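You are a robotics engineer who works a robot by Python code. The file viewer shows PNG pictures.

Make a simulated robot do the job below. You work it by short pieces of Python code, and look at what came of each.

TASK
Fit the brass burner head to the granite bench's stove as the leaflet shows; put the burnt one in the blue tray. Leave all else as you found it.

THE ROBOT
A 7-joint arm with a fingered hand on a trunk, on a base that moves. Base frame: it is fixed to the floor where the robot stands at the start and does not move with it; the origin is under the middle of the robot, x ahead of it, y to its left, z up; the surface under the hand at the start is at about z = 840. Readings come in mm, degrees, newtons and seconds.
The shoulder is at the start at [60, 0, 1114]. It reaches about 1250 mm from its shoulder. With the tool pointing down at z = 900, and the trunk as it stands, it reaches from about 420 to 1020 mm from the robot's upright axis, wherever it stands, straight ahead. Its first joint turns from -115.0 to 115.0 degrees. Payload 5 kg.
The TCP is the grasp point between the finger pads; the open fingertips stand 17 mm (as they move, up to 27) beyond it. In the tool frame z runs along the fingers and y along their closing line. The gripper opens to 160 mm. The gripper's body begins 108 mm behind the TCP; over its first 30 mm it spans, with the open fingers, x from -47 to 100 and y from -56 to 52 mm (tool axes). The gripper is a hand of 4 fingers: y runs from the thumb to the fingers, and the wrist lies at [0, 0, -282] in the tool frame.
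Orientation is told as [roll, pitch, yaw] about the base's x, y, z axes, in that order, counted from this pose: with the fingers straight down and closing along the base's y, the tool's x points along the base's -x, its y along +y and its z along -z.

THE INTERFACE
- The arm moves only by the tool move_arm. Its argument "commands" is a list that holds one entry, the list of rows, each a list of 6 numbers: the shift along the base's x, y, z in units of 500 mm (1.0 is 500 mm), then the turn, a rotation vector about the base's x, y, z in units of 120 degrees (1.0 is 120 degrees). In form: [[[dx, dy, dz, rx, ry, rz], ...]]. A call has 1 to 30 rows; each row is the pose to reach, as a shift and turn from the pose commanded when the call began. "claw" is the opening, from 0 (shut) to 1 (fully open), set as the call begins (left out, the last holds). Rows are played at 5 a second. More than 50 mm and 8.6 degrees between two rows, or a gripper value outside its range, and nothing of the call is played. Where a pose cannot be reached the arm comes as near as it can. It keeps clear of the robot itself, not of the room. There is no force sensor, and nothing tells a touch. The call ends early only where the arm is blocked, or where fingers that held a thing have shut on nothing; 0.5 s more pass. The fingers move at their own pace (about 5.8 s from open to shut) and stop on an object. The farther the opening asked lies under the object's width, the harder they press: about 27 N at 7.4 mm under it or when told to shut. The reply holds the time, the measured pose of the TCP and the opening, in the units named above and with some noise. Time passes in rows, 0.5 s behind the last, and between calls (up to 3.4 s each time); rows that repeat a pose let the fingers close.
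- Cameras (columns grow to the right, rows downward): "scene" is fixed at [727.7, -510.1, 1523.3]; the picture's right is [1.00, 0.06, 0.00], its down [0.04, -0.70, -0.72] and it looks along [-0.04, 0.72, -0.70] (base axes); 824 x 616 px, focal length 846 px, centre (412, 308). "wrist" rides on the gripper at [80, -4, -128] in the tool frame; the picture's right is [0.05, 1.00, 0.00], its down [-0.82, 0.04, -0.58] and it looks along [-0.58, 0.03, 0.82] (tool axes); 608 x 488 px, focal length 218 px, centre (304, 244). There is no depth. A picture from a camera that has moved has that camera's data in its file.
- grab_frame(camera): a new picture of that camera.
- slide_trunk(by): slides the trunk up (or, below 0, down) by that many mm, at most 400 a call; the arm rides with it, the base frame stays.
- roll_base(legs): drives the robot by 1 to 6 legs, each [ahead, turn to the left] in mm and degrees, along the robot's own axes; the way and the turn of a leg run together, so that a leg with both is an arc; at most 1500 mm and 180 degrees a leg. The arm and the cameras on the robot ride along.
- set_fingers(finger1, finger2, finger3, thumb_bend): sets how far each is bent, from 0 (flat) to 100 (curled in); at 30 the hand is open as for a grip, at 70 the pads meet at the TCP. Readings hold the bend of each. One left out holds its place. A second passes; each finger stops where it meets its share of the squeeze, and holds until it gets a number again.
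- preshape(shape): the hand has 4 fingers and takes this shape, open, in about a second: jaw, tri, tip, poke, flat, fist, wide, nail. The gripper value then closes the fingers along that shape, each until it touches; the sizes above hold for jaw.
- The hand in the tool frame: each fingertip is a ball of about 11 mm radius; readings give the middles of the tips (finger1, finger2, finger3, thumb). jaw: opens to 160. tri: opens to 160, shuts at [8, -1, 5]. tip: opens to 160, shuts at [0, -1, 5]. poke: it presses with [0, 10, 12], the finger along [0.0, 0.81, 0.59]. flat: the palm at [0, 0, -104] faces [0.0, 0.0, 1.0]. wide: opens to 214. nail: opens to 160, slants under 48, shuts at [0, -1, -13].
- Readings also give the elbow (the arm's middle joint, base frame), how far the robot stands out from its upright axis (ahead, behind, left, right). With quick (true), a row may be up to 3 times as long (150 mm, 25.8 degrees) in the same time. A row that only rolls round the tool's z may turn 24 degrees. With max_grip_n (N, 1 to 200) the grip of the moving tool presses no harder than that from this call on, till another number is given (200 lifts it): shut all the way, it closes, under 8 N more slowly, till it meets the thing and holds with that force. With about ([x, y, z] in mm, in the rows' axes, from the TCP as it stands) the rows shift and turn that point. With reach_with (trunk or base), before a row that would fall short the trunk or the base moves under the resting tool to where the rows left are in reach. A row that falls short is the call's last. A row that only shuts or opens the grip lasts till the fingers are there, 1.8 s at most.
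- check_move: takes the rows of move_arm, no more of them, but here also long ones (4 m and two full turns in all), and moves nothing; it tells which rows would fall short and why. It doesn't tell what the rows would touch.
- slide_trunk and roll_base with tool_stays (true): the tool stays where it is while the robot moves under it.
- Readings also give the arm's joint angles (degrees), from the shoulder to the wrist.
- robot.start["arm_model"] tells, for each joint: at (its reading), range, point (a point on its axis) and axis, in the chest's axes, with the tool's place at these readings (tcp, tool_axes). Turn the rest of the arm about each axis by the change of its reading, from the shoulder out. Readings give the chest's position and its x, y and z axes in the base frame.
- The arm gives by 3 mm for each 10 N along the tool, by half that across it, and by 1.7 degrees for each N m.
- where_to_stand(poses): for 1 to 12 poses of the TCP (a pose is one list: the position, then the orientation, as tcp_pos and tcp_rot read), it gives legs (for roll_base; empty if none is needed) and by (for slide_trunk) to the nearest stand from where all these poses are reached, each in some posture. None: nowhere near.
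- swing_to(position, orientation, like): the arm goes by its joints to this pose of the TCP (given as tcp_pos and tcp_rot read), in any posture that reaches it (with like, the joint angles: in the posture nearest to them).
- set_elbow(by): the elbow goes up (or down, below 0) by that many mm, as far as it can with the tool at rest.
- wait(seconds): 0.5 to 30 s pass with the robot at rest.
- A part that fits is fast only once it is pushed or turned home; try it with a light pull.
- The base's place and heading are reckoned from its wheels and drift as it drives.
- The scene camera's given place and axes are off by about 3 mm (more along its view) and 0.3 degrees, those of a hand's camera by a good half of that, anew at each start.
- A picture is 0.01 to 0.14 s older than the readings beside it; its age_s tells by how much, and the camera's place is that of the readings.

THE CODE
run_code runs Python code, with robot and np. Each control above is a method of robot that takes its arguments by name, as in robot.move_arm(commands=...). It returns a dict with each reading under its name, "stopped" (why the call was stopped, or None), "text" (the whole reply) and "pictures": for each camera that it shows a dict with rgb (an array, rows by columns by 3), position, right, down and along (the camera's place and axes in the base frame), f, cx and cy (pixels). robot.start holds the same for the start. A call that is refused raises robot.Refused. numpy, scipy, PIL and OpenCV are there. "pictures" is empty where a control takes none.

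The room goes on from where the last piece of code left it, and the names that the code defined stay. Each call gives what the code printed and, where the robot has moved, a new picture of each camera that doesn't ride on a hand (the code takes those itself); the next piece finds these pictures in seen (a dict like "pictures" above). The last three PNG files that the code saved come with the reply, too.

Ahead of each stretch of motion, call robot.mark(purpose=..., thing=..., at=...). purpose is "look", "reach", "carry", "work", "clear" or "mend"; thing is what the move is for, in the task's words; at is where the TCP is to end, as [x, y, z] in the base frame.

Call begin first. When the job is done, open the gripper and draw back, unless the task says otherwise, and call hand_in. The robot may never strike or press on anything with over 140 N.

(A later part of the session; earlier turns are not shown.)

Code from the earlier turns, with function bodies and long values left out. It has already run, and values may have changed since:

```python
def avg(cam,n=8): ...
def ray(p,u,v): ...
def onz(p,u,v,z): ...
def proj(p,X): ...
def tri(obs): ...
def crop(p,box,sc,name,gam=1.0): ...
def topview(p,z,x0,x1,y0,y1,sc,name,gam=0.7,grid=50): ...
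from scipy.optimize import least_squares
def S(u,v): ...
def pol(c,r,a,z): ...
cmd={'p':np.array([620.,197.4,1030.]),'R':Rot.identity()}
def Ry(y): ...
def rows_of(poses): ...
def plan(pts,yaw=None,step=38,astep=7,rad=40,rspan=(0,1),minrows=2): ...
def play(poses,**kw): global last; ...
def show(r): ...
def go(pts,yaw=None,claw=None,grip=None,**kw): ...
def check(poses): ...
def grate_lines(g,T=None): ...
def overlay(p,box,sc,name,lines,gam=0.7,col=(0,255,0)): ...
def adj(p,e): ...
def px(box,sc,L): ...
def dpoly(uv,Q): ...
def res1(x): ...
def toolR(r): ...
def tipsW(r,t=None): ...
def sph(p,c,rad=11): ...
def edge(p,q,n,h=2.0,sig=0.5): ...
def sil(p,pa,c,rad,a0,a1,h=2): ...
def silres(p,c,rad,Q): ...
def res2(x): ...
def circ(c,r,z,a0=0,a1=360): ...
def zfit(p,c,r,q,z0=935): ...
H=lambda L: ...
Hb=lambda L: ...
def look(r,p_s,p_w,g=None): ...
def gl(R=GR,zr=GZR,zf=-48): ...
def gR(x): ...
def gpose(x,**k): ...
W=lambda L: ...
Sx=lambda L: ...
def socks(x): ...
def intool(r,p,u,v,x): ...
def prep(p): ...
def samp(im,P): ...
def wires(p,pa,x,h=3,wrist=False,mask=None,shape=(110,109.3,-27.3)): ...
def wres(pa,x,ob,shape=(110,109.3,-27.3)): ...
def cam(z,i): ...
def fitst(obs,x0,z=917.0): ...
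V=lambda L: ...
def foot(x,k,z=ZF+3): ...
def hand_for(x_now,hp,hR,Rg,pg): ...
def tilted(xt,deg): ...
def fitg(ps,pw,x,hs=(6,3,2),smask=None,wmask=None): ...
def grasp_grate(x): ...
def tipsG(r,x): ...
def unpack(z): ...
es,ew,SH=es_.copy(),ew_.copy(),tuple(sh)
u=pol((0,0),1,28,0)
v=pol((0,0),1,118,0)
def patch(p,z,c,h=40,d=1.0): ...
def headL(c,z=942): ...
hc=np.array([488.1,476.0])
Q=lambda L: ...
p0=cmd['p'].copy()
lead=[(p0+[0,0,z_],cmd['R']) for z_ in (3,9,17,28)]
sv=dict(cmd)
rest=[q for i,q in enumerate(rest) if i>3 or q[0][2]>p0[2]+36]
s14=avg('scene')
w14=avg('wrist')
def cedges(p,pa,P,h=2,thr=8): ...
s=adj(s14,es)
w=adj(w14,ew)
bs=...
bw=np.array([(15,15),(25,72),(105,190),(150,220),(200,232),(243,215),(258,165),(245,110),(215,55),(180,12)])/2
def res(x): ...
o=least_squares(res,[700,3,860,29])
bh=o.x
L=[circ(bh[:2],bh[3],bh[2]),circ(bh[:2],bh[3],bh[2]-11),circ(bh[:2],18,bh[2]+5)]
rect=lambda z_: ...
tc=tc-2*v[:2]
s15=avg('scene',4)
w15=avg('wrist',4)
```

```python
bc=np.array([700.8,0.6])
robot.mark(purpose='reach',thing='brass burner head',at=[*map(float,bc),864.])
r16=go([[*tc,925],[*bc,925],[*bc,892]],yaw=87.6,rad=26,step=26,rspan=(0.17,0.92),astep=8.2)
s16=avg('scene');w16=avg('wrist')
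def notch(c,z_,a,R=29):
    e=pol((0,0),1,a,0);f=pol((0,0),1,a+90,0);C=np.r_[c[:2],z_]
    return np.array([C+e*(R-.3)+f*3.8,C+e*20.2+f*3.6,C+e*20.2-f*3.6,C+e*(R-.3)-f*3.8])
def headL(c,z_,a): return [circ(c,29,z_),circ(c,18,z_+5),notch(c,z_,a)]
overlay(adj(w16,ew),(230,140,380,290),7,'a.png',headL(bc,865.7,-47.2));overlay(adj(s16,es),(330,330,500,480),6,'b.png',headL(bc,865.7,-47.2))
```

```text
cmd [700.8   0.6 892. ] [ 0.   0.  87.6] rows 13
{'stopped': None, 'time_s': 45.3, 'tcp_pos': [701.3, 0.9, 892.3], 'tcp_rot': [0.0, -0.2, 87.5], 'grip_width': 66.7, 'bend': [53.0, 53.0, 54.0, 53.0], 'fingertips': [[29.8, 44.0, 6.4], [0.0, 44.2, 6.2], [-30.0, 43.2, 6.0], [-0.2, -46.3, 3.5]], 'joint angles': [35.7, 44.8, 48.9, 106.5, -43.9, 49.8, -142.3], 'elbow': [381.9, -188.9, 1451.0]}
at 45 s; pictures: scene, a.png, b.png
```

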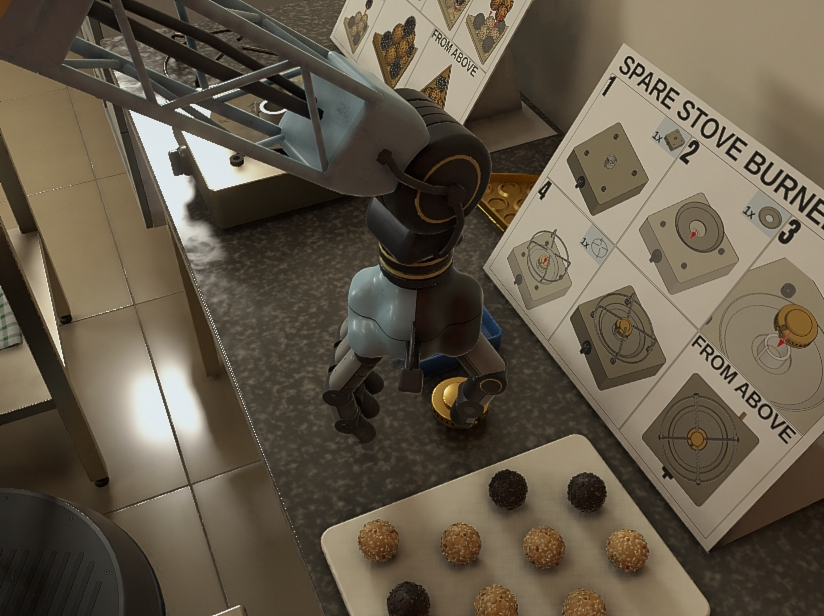

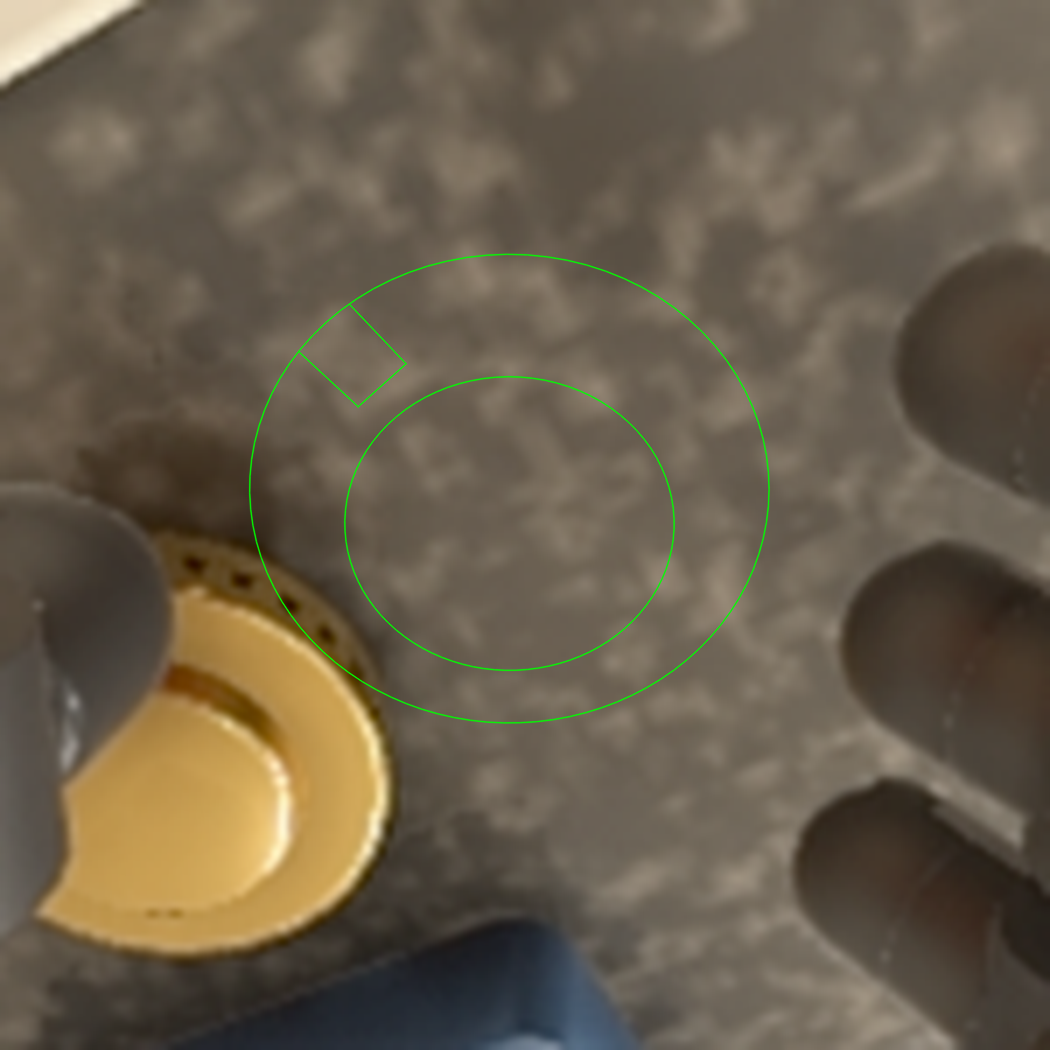

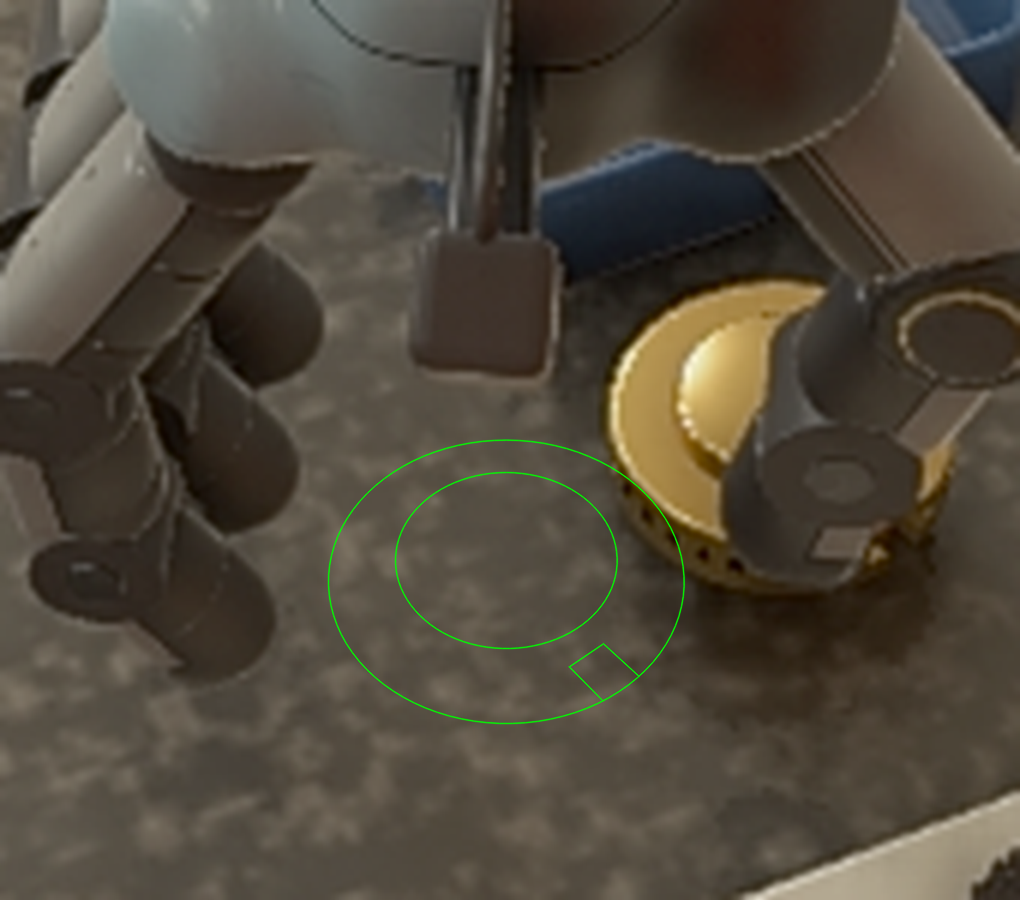

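```python
s=adj(s16,es);w=adj(w16,ew)
bs=px((330,330),6,[(607,405),(630,340),(690,295),(770,278),(820,284),(630,480),(690,530),(953,440)])
bw=px((230,140),7,[(190,590),(290,630),(360,700),(393,790),(365,875),(290,935),(190,955),(100,943),(45,915)])
def res(x): 
    C=circ(x[:2],29,x[2]);return dpoly(proj(s,C),bs)+dpoly(proj(w,C),bw)
o=least_squares(res,[745,40,865]);print(o.x,o.fun);bh=o.x
print('u,v',bh@u,bh@v)
overlay(s,(420,365,500,445),12,'a.png',headL(bh[:2],bh[2],-47.2)+[notch(bh,bh[2]-12,-47.2)],0.55)
crop(s,(420,365,500,445),12,'b.png',0.55)
crop(w16,(0,0,608,488),2,'c.png',0.7)
```

```text
[744.46  37.97 867.23] [-0.34 -0.39 -0.41 -0.27 -0.36  0.57  1.2   0.85 -0.4  -0.12 -0.23  0.46  0.45  0.67  0.59  0.63 -0.17]
u,v 675.1447463357421 -315.9735463961908
at 45 s; pictures: a.png, b.png, c.png
```

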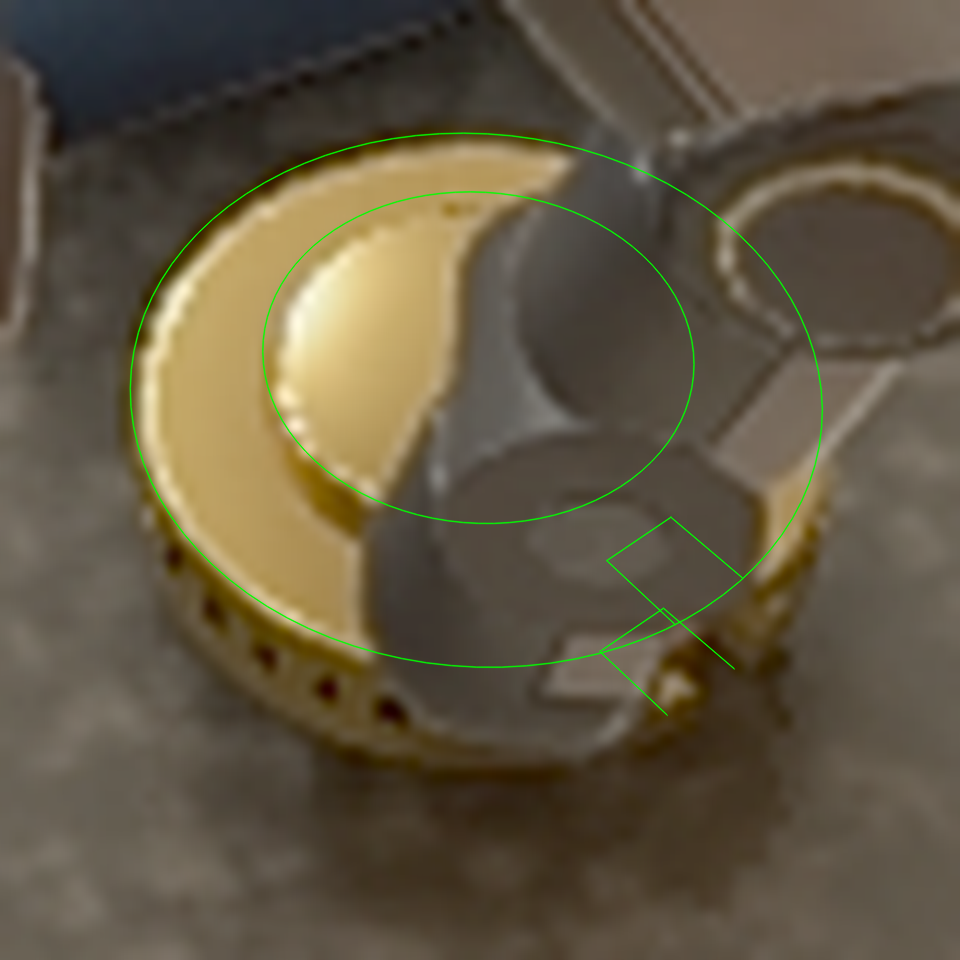

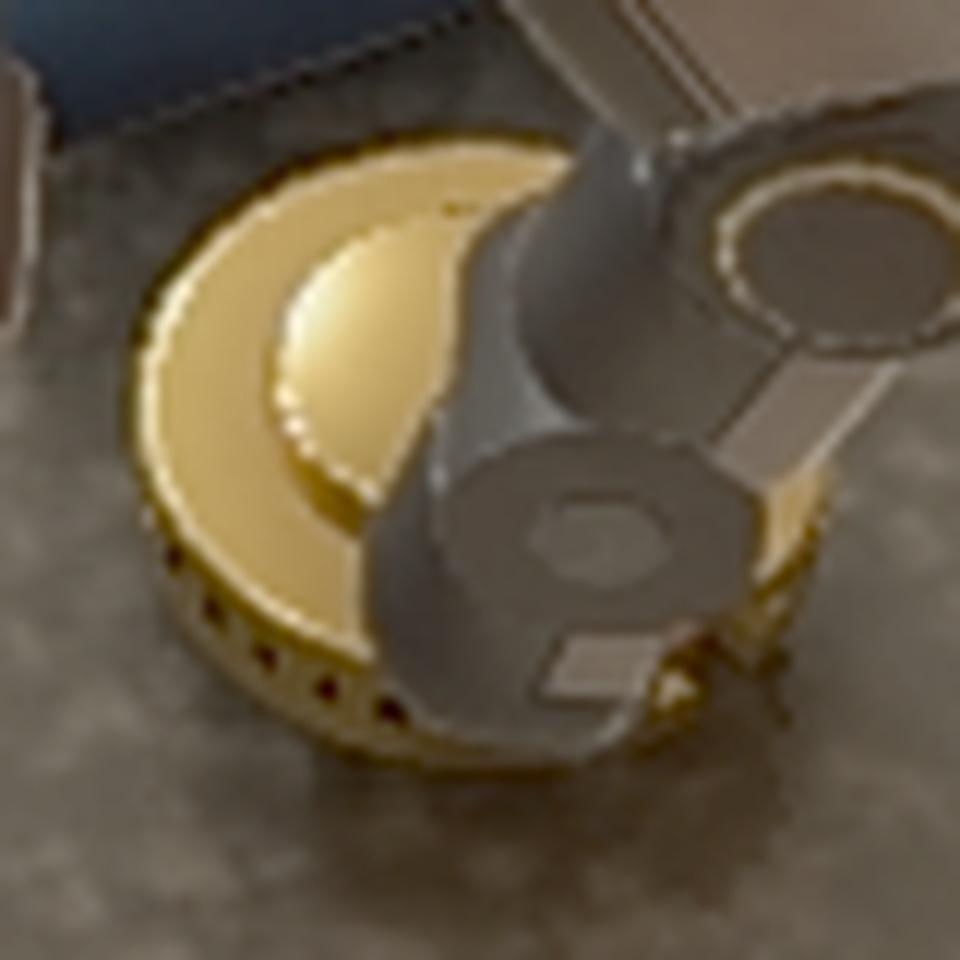

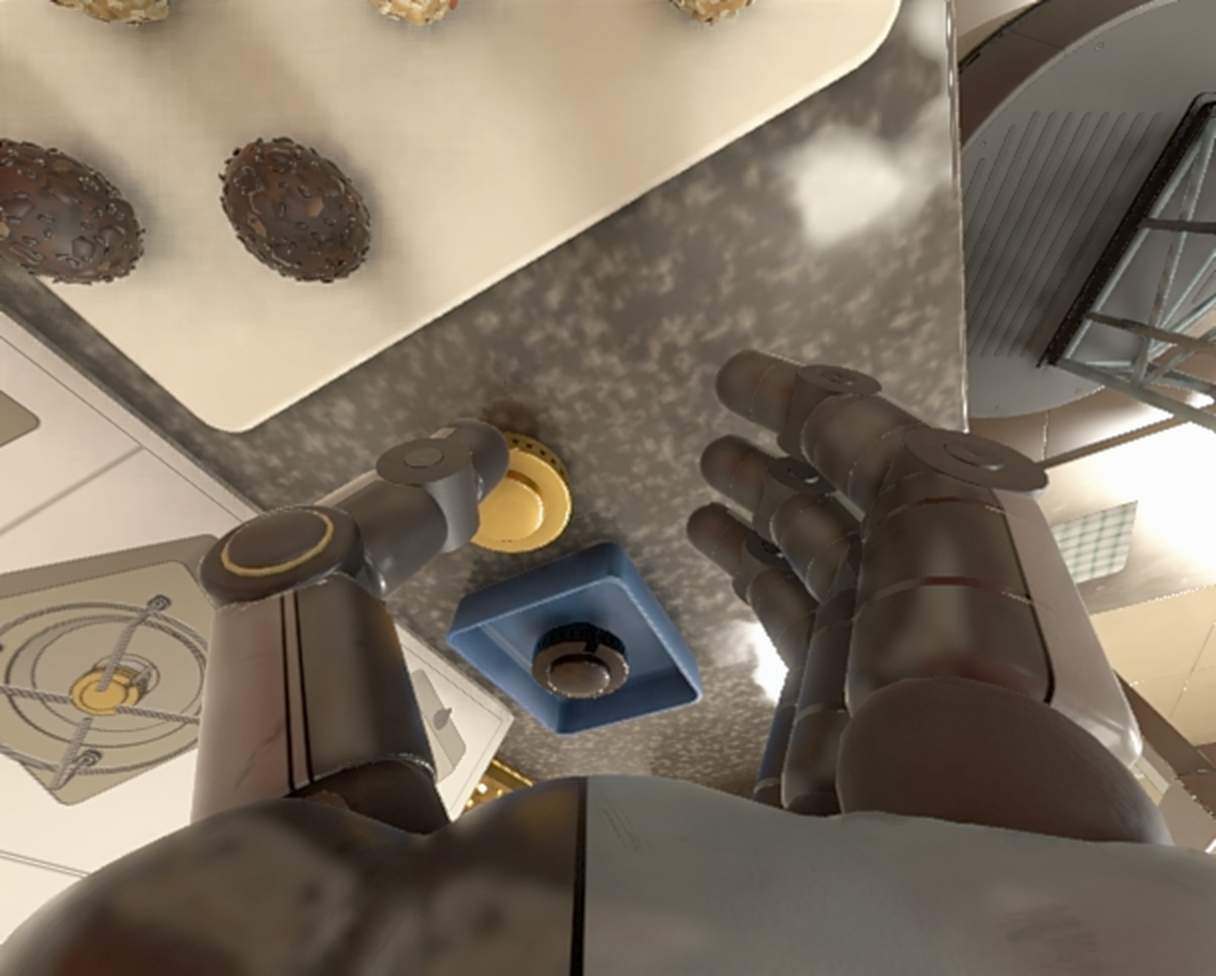

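```python
bc=np.array([744.6,38.3])
robot.mark(purpose='reach',thing='brass burner head',at=[*map(float,bc),865.])
r17=go([[708,7,906],[*(bc-[5,4]),906],[*bc,893]],yaw=106,rad=10,step=16)
s17=avg('scene');w17=avg('wrist')
def fith(ps,pw,x,sarcs,warcs,hs=(2.5,1.5)):
    s=adj(ps,es);w=adj(pw,ew);x=np.array(x[:3],float)
    for h in hs:
        qs=[cedges(ps,s,circ(x[:2],29,x[2],*a)[::3],h) for a in sarcs];qw=[cedges(pw,w,circ(x[:2],29,x[2],*a)[::3],h) for a in warcs]
        def res(x):
            C=circ(x[:2],29,x[2]);return sum([dpoly(proj(s,C),q) for q in qs if len(q)]+[dpoly(proj(w,C),q) for q in qw if len(q)],[])
        o=least_squares(res,x,loss='soft_l1',f_scale=.5);x=o.x
    print('head',x,np.std(o.fun),len(o.fun));return x
overlay(adj(w17,ew),(200,130,420,320),5,'a.png',headL(bc,866,-46));overlay(adj(s17,es),(370,310,540,460),6,'b.png',headL(bc,866,-46))
```

```text
cmd [744.6  38.3 893. ] [  0.   0. 106.] rows 6
{'stopped': None, 'time_s': 47.0, 'tcp_pos': [745.4, 39.1, 893.9], 'tcp_rot': [-0.1, 0.0, 105.9], 'grip_width': 66.7, 'bend': [53.0, 53.0, 54.0, 53.0], 'fingertips': [[29.8, 44.0, 6.4], [0.0, 44.2, 6.2], [-30.0, 43.2, 6.0], [-0.2, -46.3, 3.5]], 'joint angles': [32.1, 50.1, 51.8, 99.1, -47.1, 55.2, -157.3], 'elbow': [415.6, -187.0, 1415.6]}
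at 47 s; pictures: scene, a.png, b.png
```

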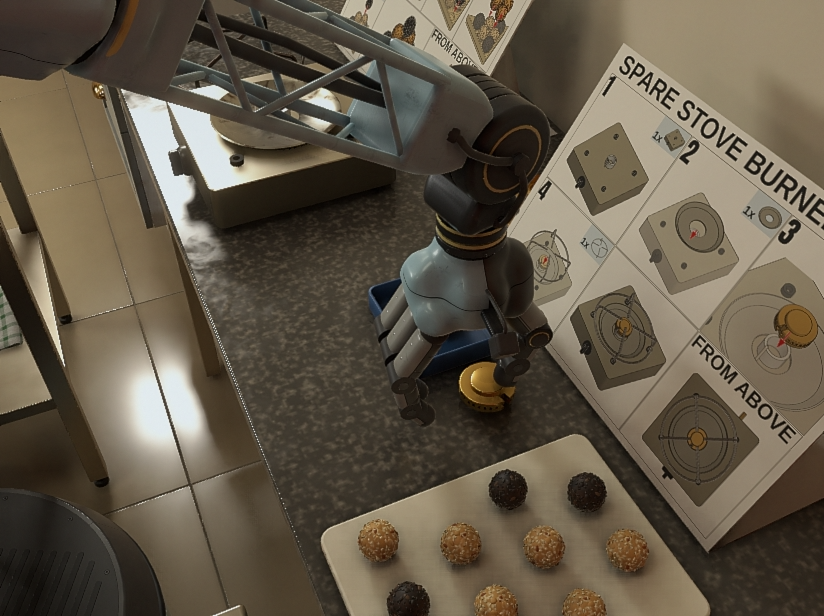

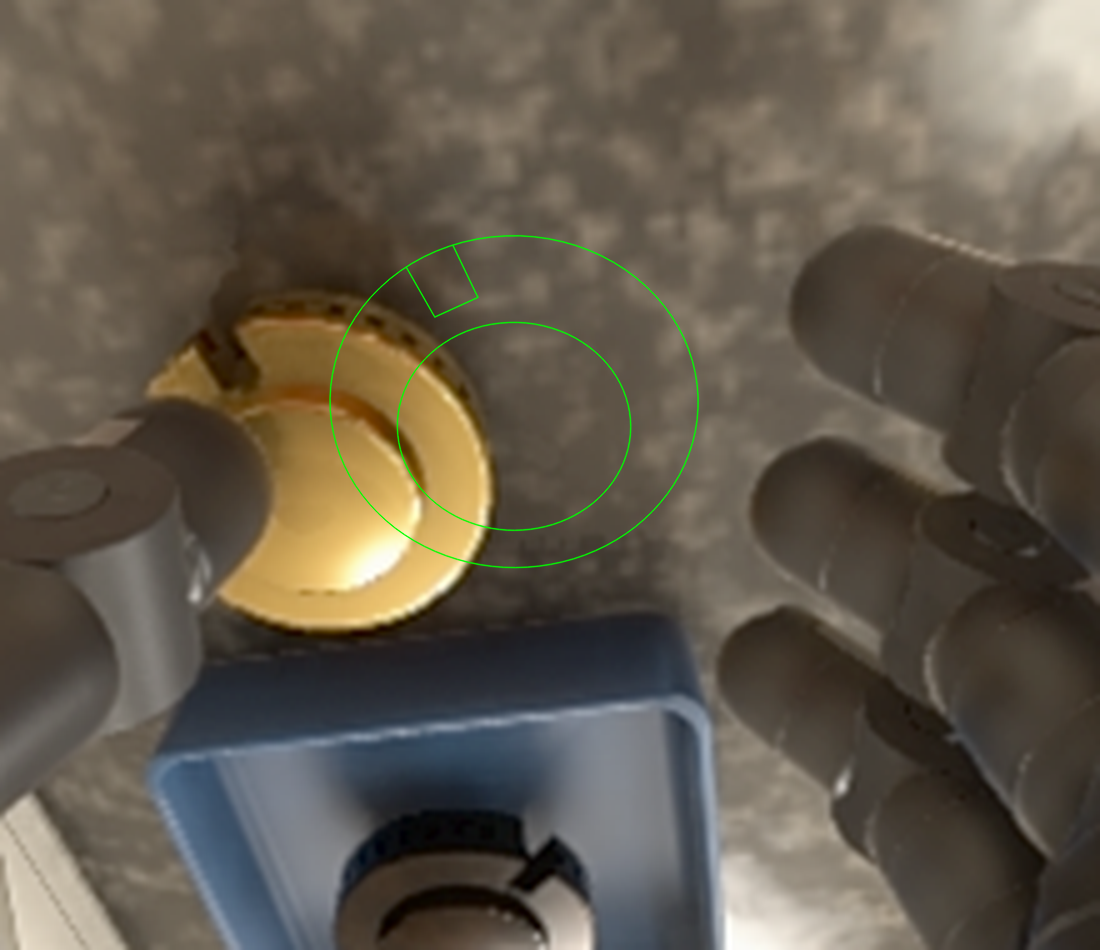

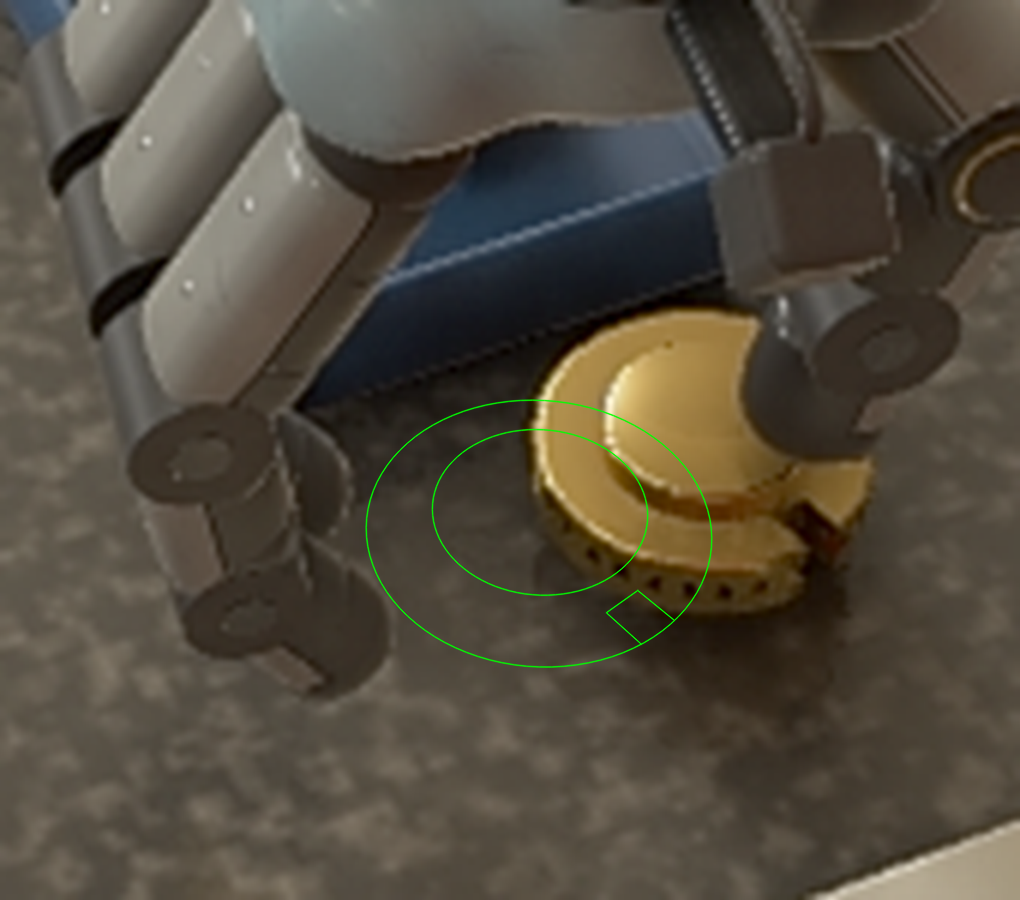

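```python
def brass(p):
    a=p['rgb'].astype(float);m=(a[...,0]-a[...,2]>60)&(a[...,0]>100);m[:330]=0;m[440:]=0;m[:,:380]=0;m[:,600:]=0
    ys,xs=np.nonzero(m);return xs.mean().round(1),ys.mean().round(1),len(xs),xs.min()
print(brass(s17),brass(seen['scene']),brass(avg('scene',2)))
b17=fith(s17,w17,[772.3,59,866],[(90,290)],[(60,290)])
r=robot.wait(seconds=1.0);show(r)
s18=avg('scene');w18=avg('wrist');print(brass(s18))
overlay(adj(w18,ew),(150,130,420,340),4,'a.png',headL(b17,866,-46));overlay(adj(s18,es),(400,300,600,460),5,'b.png',headL(b17,866,-46))
```

```text
(np.float64(477.3), np.float64(380.1), 1029, np.int64(459)) (np.float64(477.4), np.float64(380.1), 1034, np.int64(459)) (np.float64(477.3), np.float64(380.1), 1032, np.int64(459))
head [772.04  61.19 865.25] 0.5134448185299252 50
{'stopped': None, 'time_s': 48.0, 'tcp_pos': [745.3, 39.0, 893.9], 'tcp_rot': [-0.1, 0.0, 105.9], 'grip_width': 66.7, 'bend': [53.0, 53.0, 54.0, 53.0], 'fingertips': [[29.8, 44.0, 6.4], [0.0, 44.2, 6.2], [-30.0, 43.2, 6.0], [-0.2, -46.3, 3.5]], 'joint angles': [32.2, 50.0, 51.8, 99.2, -47.1, 55.2, -157.3], 'elbow': [415.6, -187.0, 1415.6]}
(np.float64(477.3), np.float64(380.1), 1028, np.int64(459))
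at 48 s; pictures: scene, a.png, b.png
```

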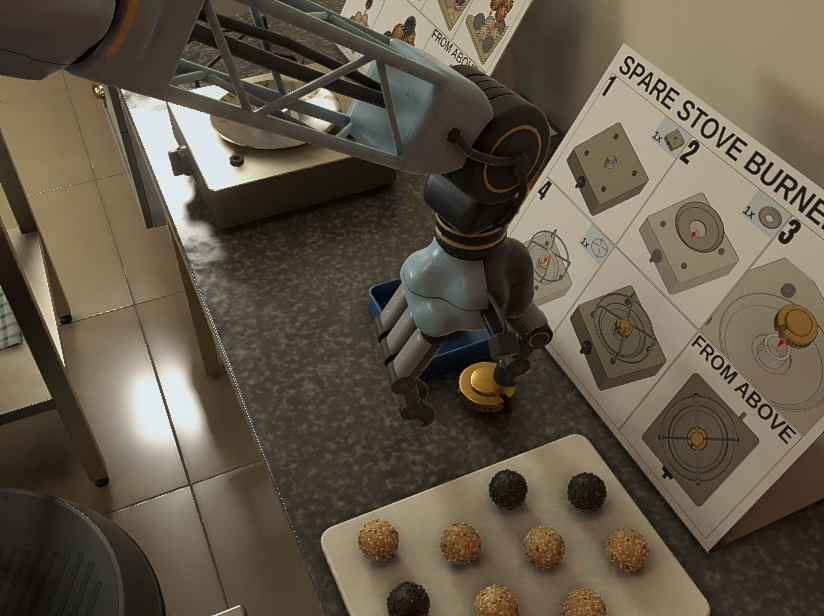

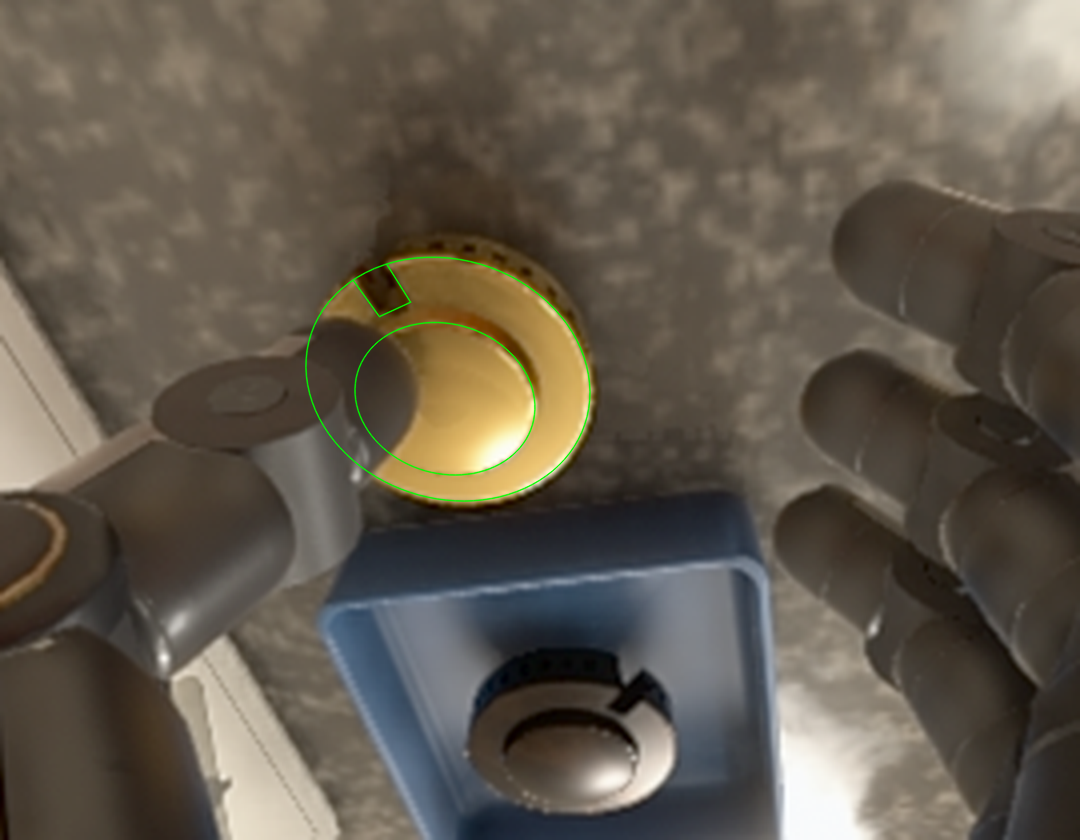

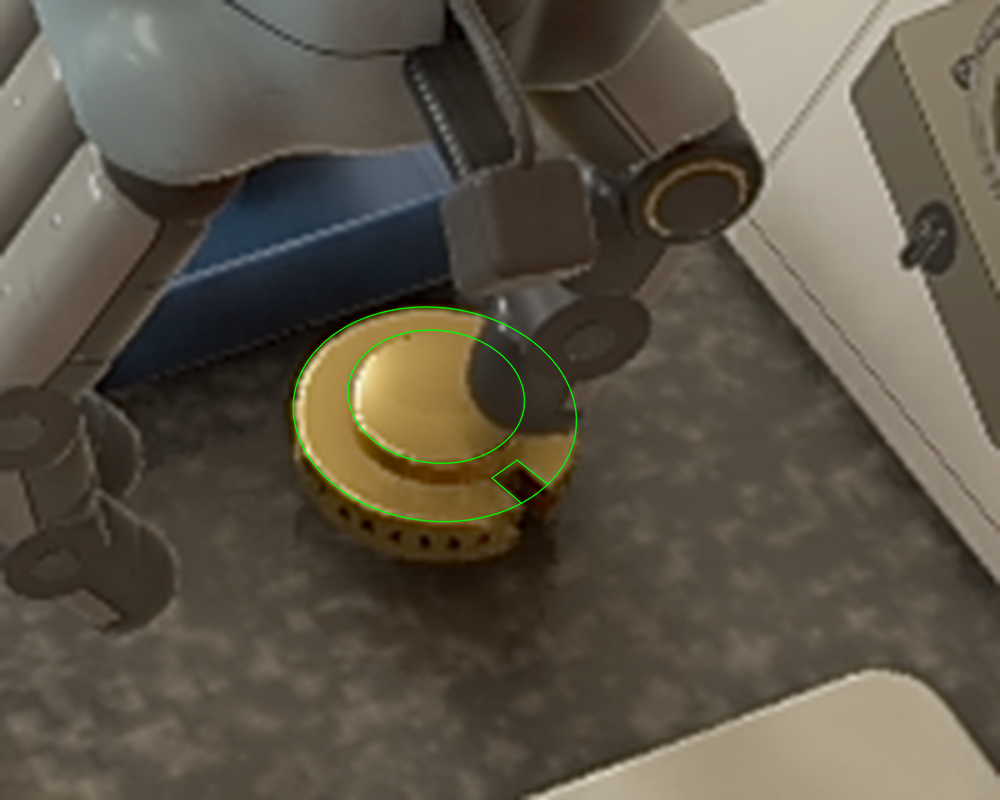

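```python
w=adj(w18,ew)
print([(onz(w,*px((150,130),4,q),870)-b17)@v for q in [(420,592),(680,568)]],[(onz(w,*px((150,130),4,q),842)-b17)@u for q in [(60,385),(335,830)]])
bc=np.array([771.6,60.7])
check([([*bc,895],117),([*bc,864],117)])
robot.mark(purpose='reach',thing='brass burner head',at=[*map(float,bc),865.])
r19=go([[758,49.5,901],[*bc,892]],yaw=117,rad=12,step=14)
s19=avg('scene');w19=avg('wrist')
b19=fith(s19,w19,b17,[(170,290)],[(0,290)])
overlay(adj(w19,ew),(150,130,460,340),4,'a.png',headL(b19,b19[2],-46));overlay(adj(s19,es),(400,300,600,460),5,'b.png',headL(b19,b19[2],-46))
```

```text
[np.float64(50.90220104233915), np.float64(53.10013450300921)] [np.float64(98.25272933534796), np.float64(97.24835086301253)]
every row is in reach
fingertips at the last pose, as now bent (base frame): [[746.0, 14.0, 858.0], [732.0, 41.0, 858.0], [719.0, 68.0, 858.0], [812.0, 82.0, 860.0]]
cmd [771.6  60.7 892. ] [  0.   0. 117.] rows 4
{'stopped': None, 'time_s': 49.7, 'tcp_pos': [772.3, 60.3, 893.1], 'tcp_rot': [-0.1, 0.0, 117.1], 'grip_width': 66.7, 'bend': [53.0, 53.0, 54.0, 53.0], 'fingertips': [[29.8, 44.0, 6.4], [0.0, 44.2, 6.2], [-30.0, 43.2, 6.0], [-0.2, -46.3, 3.5]], 'joint angles': [29.7, 53.3, 53.2, 94.5, -49.0, 58.2, -166.9], 'elbow': [437.7, -178.7, 1393.1]}
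head [772.7   60.33 866.34] 0.4467810690068597 60
at 50 s; pictures: scene, a.png, b.png
```

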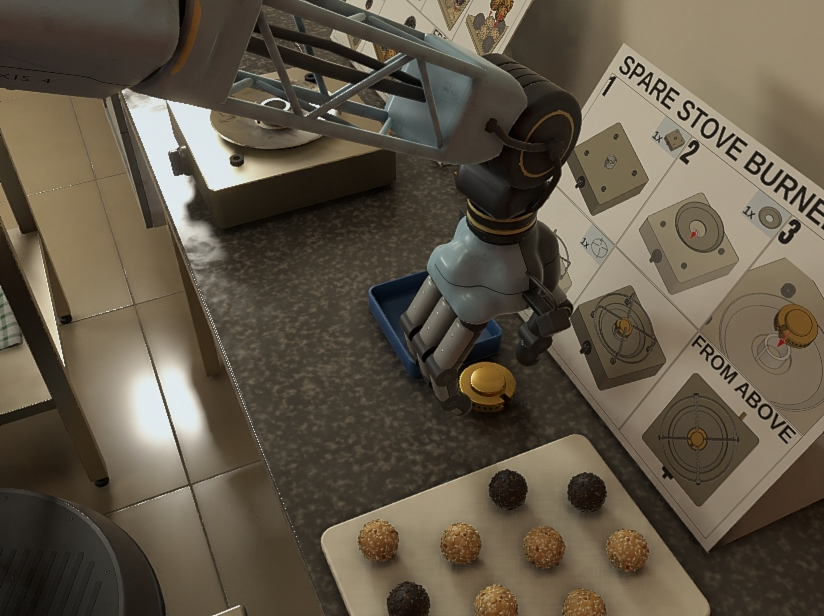

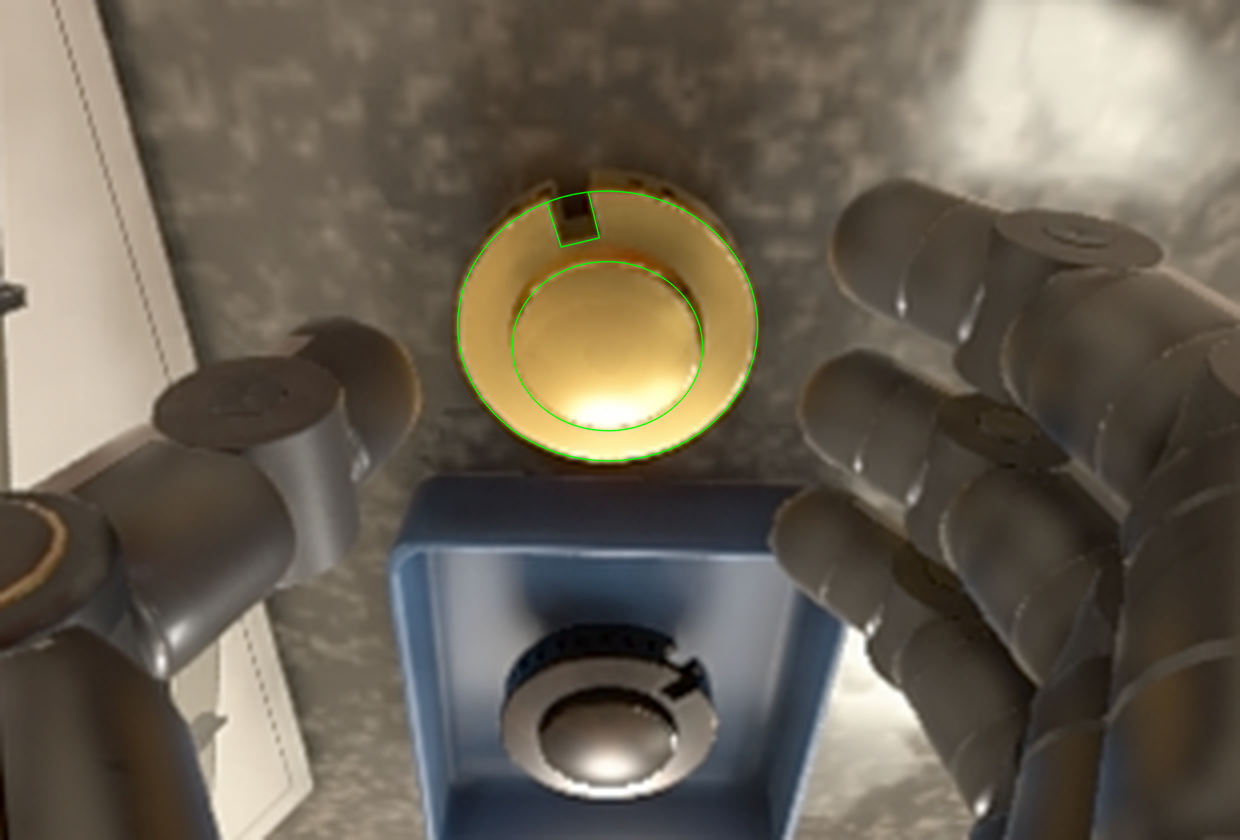

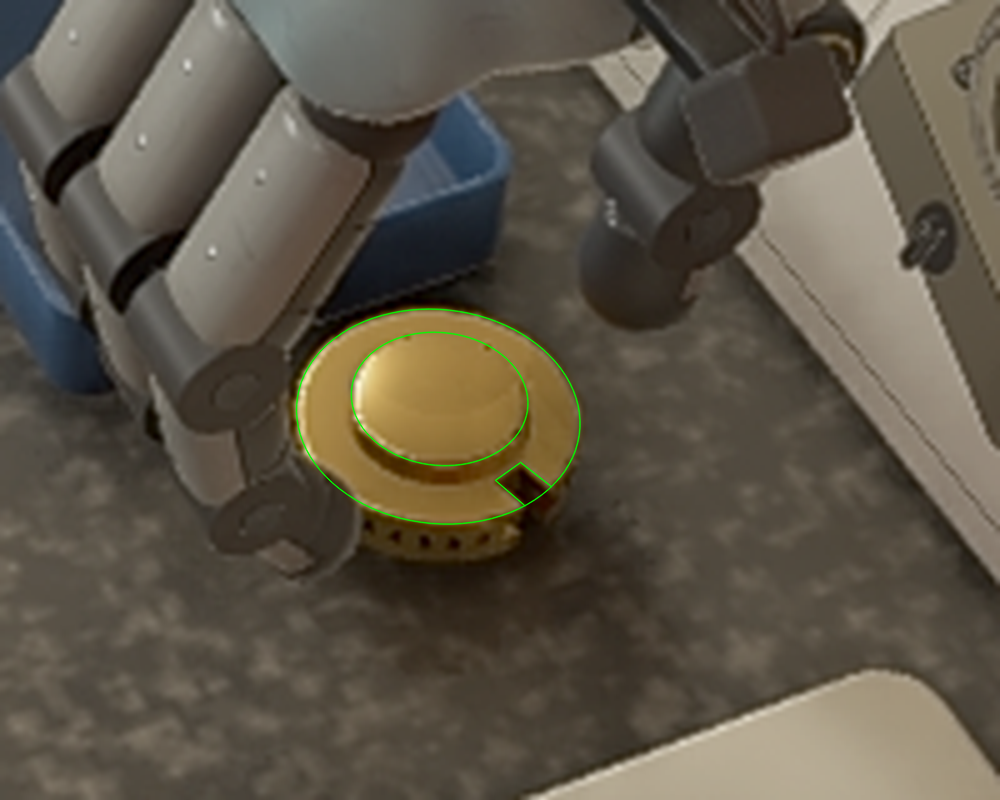

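```python
bc=np.array([771.9,60.6])
r=go([[*bc,863.8]],step=12)
wq=avg('wrist',3);sq=avg('scene',3)
bq=fith(sq,wq,b19,[(230,290)],[(0,290)])
if np.linalg.norm(bq-b19)<3:
    r20=play([(cmd['p'],cmd['R'])]*2,claw=0.0)
s20=avg('scene');w20=avg('wrist')
b20=fith(s20,w20,b19,[(240,290)],[(0,200)])
overlay(adj(w20,ew),(200,140,420,320),5,'a.png',headL(b20,b20[2],-46));overlay(adj(s20,es),(400,300,600,460),5,'b.png',headL(b20,b20[2],-46))
```

```text
cmd [771.9  60.6 863.8] [  0.   0. 117.] rows 4
{'stopped': None, 'time_s': 50.9, 'tcp_pos': [772.3, 60.3, 864.6], 'tcp_rot': [-0.1, 0.0, 117.1], 'grip_width': 66.7, 'bend': [53.0, 53.0, 54.0, 53.0], 'fingertips': [[29.8, 44.0, 6.4], [0.0, 44.2, 6.2], [-30.0, 43.2, 6.0], [-0.2, -46.3, 3.5]], 'joint angles': [28.8, 55.0, 51.5, 94.6, -50.5, 56.3, -166.1], 'elbow': [448.5, -174.3, 1377.0]}
head [772.44  61.28 865.43] 0.3747052549092642 59
cmd [771.9  60.6 863.8] [  0.   0. 117.] rows 2
{'stopped': None, 'time_s': 53.5, 'tcp_pos': [772.4, 60.5, 864.4], 'tcp_rot': [-0.1, 0.0, 117.1], 'grip_width': 42.1, 'bend': [64.0, 57.0, 65.0, 57.0], 'fingertips': [[29.9, 22.0, 5.5], [0.5, 36.6, 6.8], [-30.2, 20.4, 5.5], [0.2, -37.7, 3.6]], 'joint angles': [28.8, 55.0, 51.5, 94.6, -50.5, 56.2, -166.1], 'elbow': [448.5, -174.3, 1377.0]}
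head [771.98  61.07 865.76] 0.5035148970871125 59
at 54 s; pictures: scene, a.png, b.png
```

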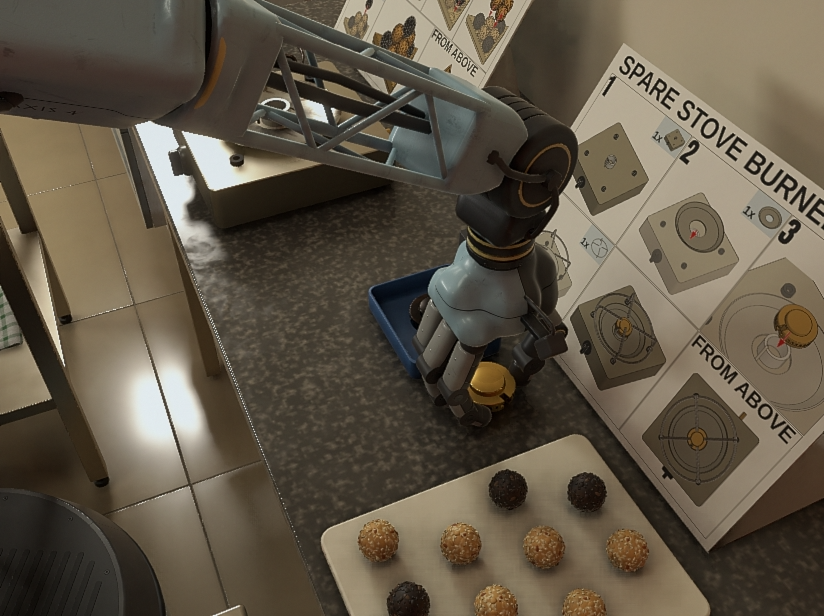

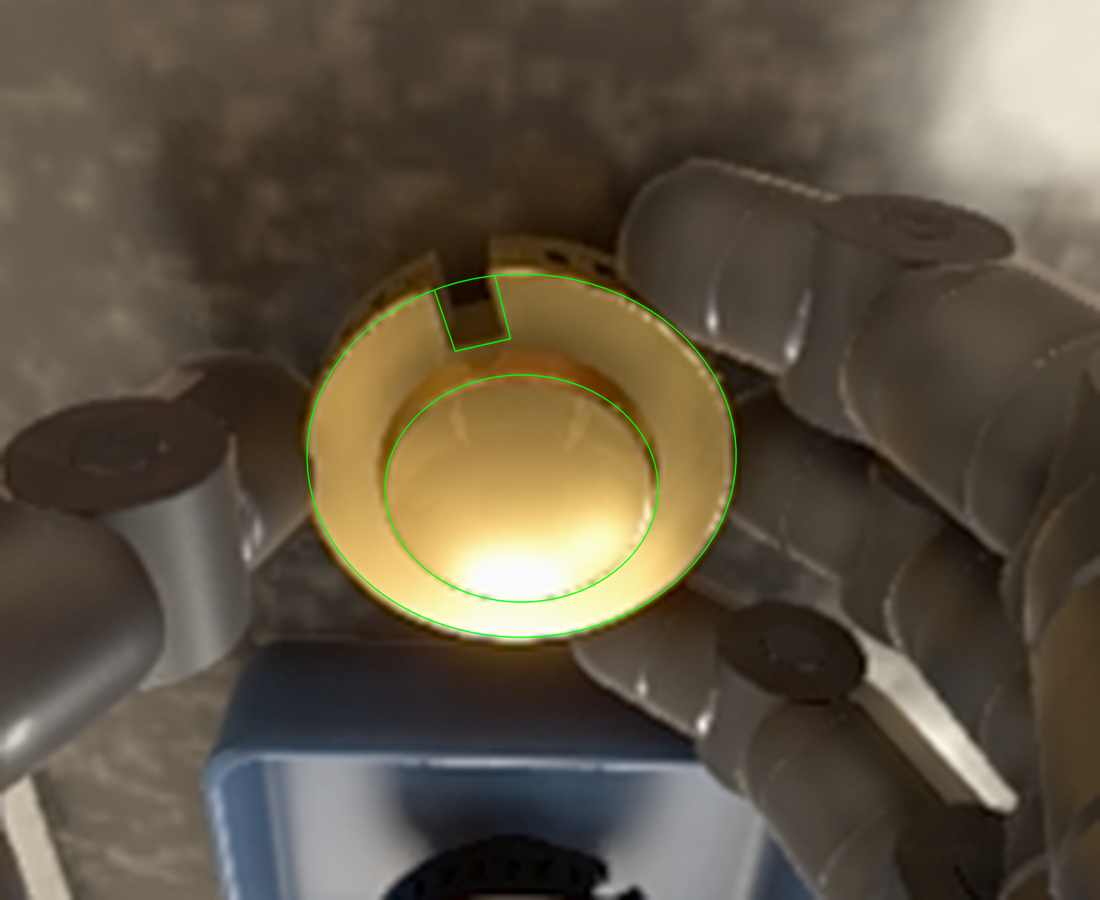

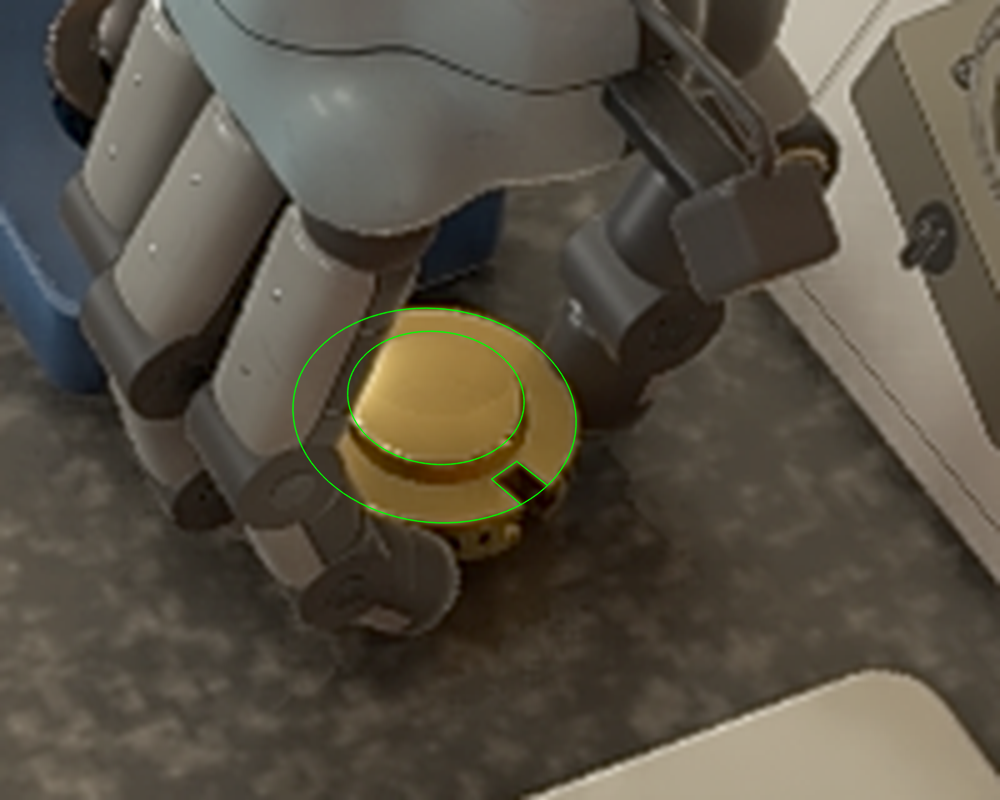

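```python
tgt=np.array([488.4,475.7])
robot.mark(purpose='carry',thing='brass burner head',at=[*map(float,tgt),941.])
poses=plan([[*bc,945],[*(tgt+[45,-70]),1000],[*tgt,995],[*tgt,966]],yaw=10.9,rad=42,step=36,rspan=(0.08,0.88),astep=8.2)
r21=play(poses)
s21=avg('scene');w21=avg('wrist')
b21=fith(s21,w21,[488.3,476.2,968],[(170,260)],[(-110,100),(130,195),(222,260)])
def pinL(c,a=208.2,z0=910,z1=942): return np.array([pol(c,25,a,z0),pol(c,25,a,z1)])
L=headL(b21,b21[2],208.2)+[circ(hc,20,931),pinL(hc)]
overlay(adj(w21,ew),(240,140,370,280),8,'a.png',L);overlay(adj(s21,es),(220,40,330,150),9,'b.png',L,0.6)
crop(w21,(240,140,370,280),8,'c.png',0.7)
```

```text
cmd [488.4 475.7 966. ] [ 0.   0.  10.9] rows 22
{'stopped': None, 'time_s': 58.3, 'tcp_pos': [487.5, 476.1, 966.1], 'tcp_rot': [0.3, 0.1, 11.1], 'grip_width': 41.8, 'bend': [64.0, 57.0, 66.0, 57.0], 'fingertips': [[30.0, 22.4, 7.3], [0.5, 36.6, 6.8], [-30.2, 20.4, 5.5], [0.2, -37.7, 3.6]], 'joint angles': [-20.1, 33.1, 36.6, 105.0, -24.9, 50.0, -32.5], 'elbow': [333.4, 128.8, 1511.9]}
head [487.75 476.46 969.53] 0.3749957580504299 109
at 58 s; pictures: scene, a.png, b.png, c.png
```

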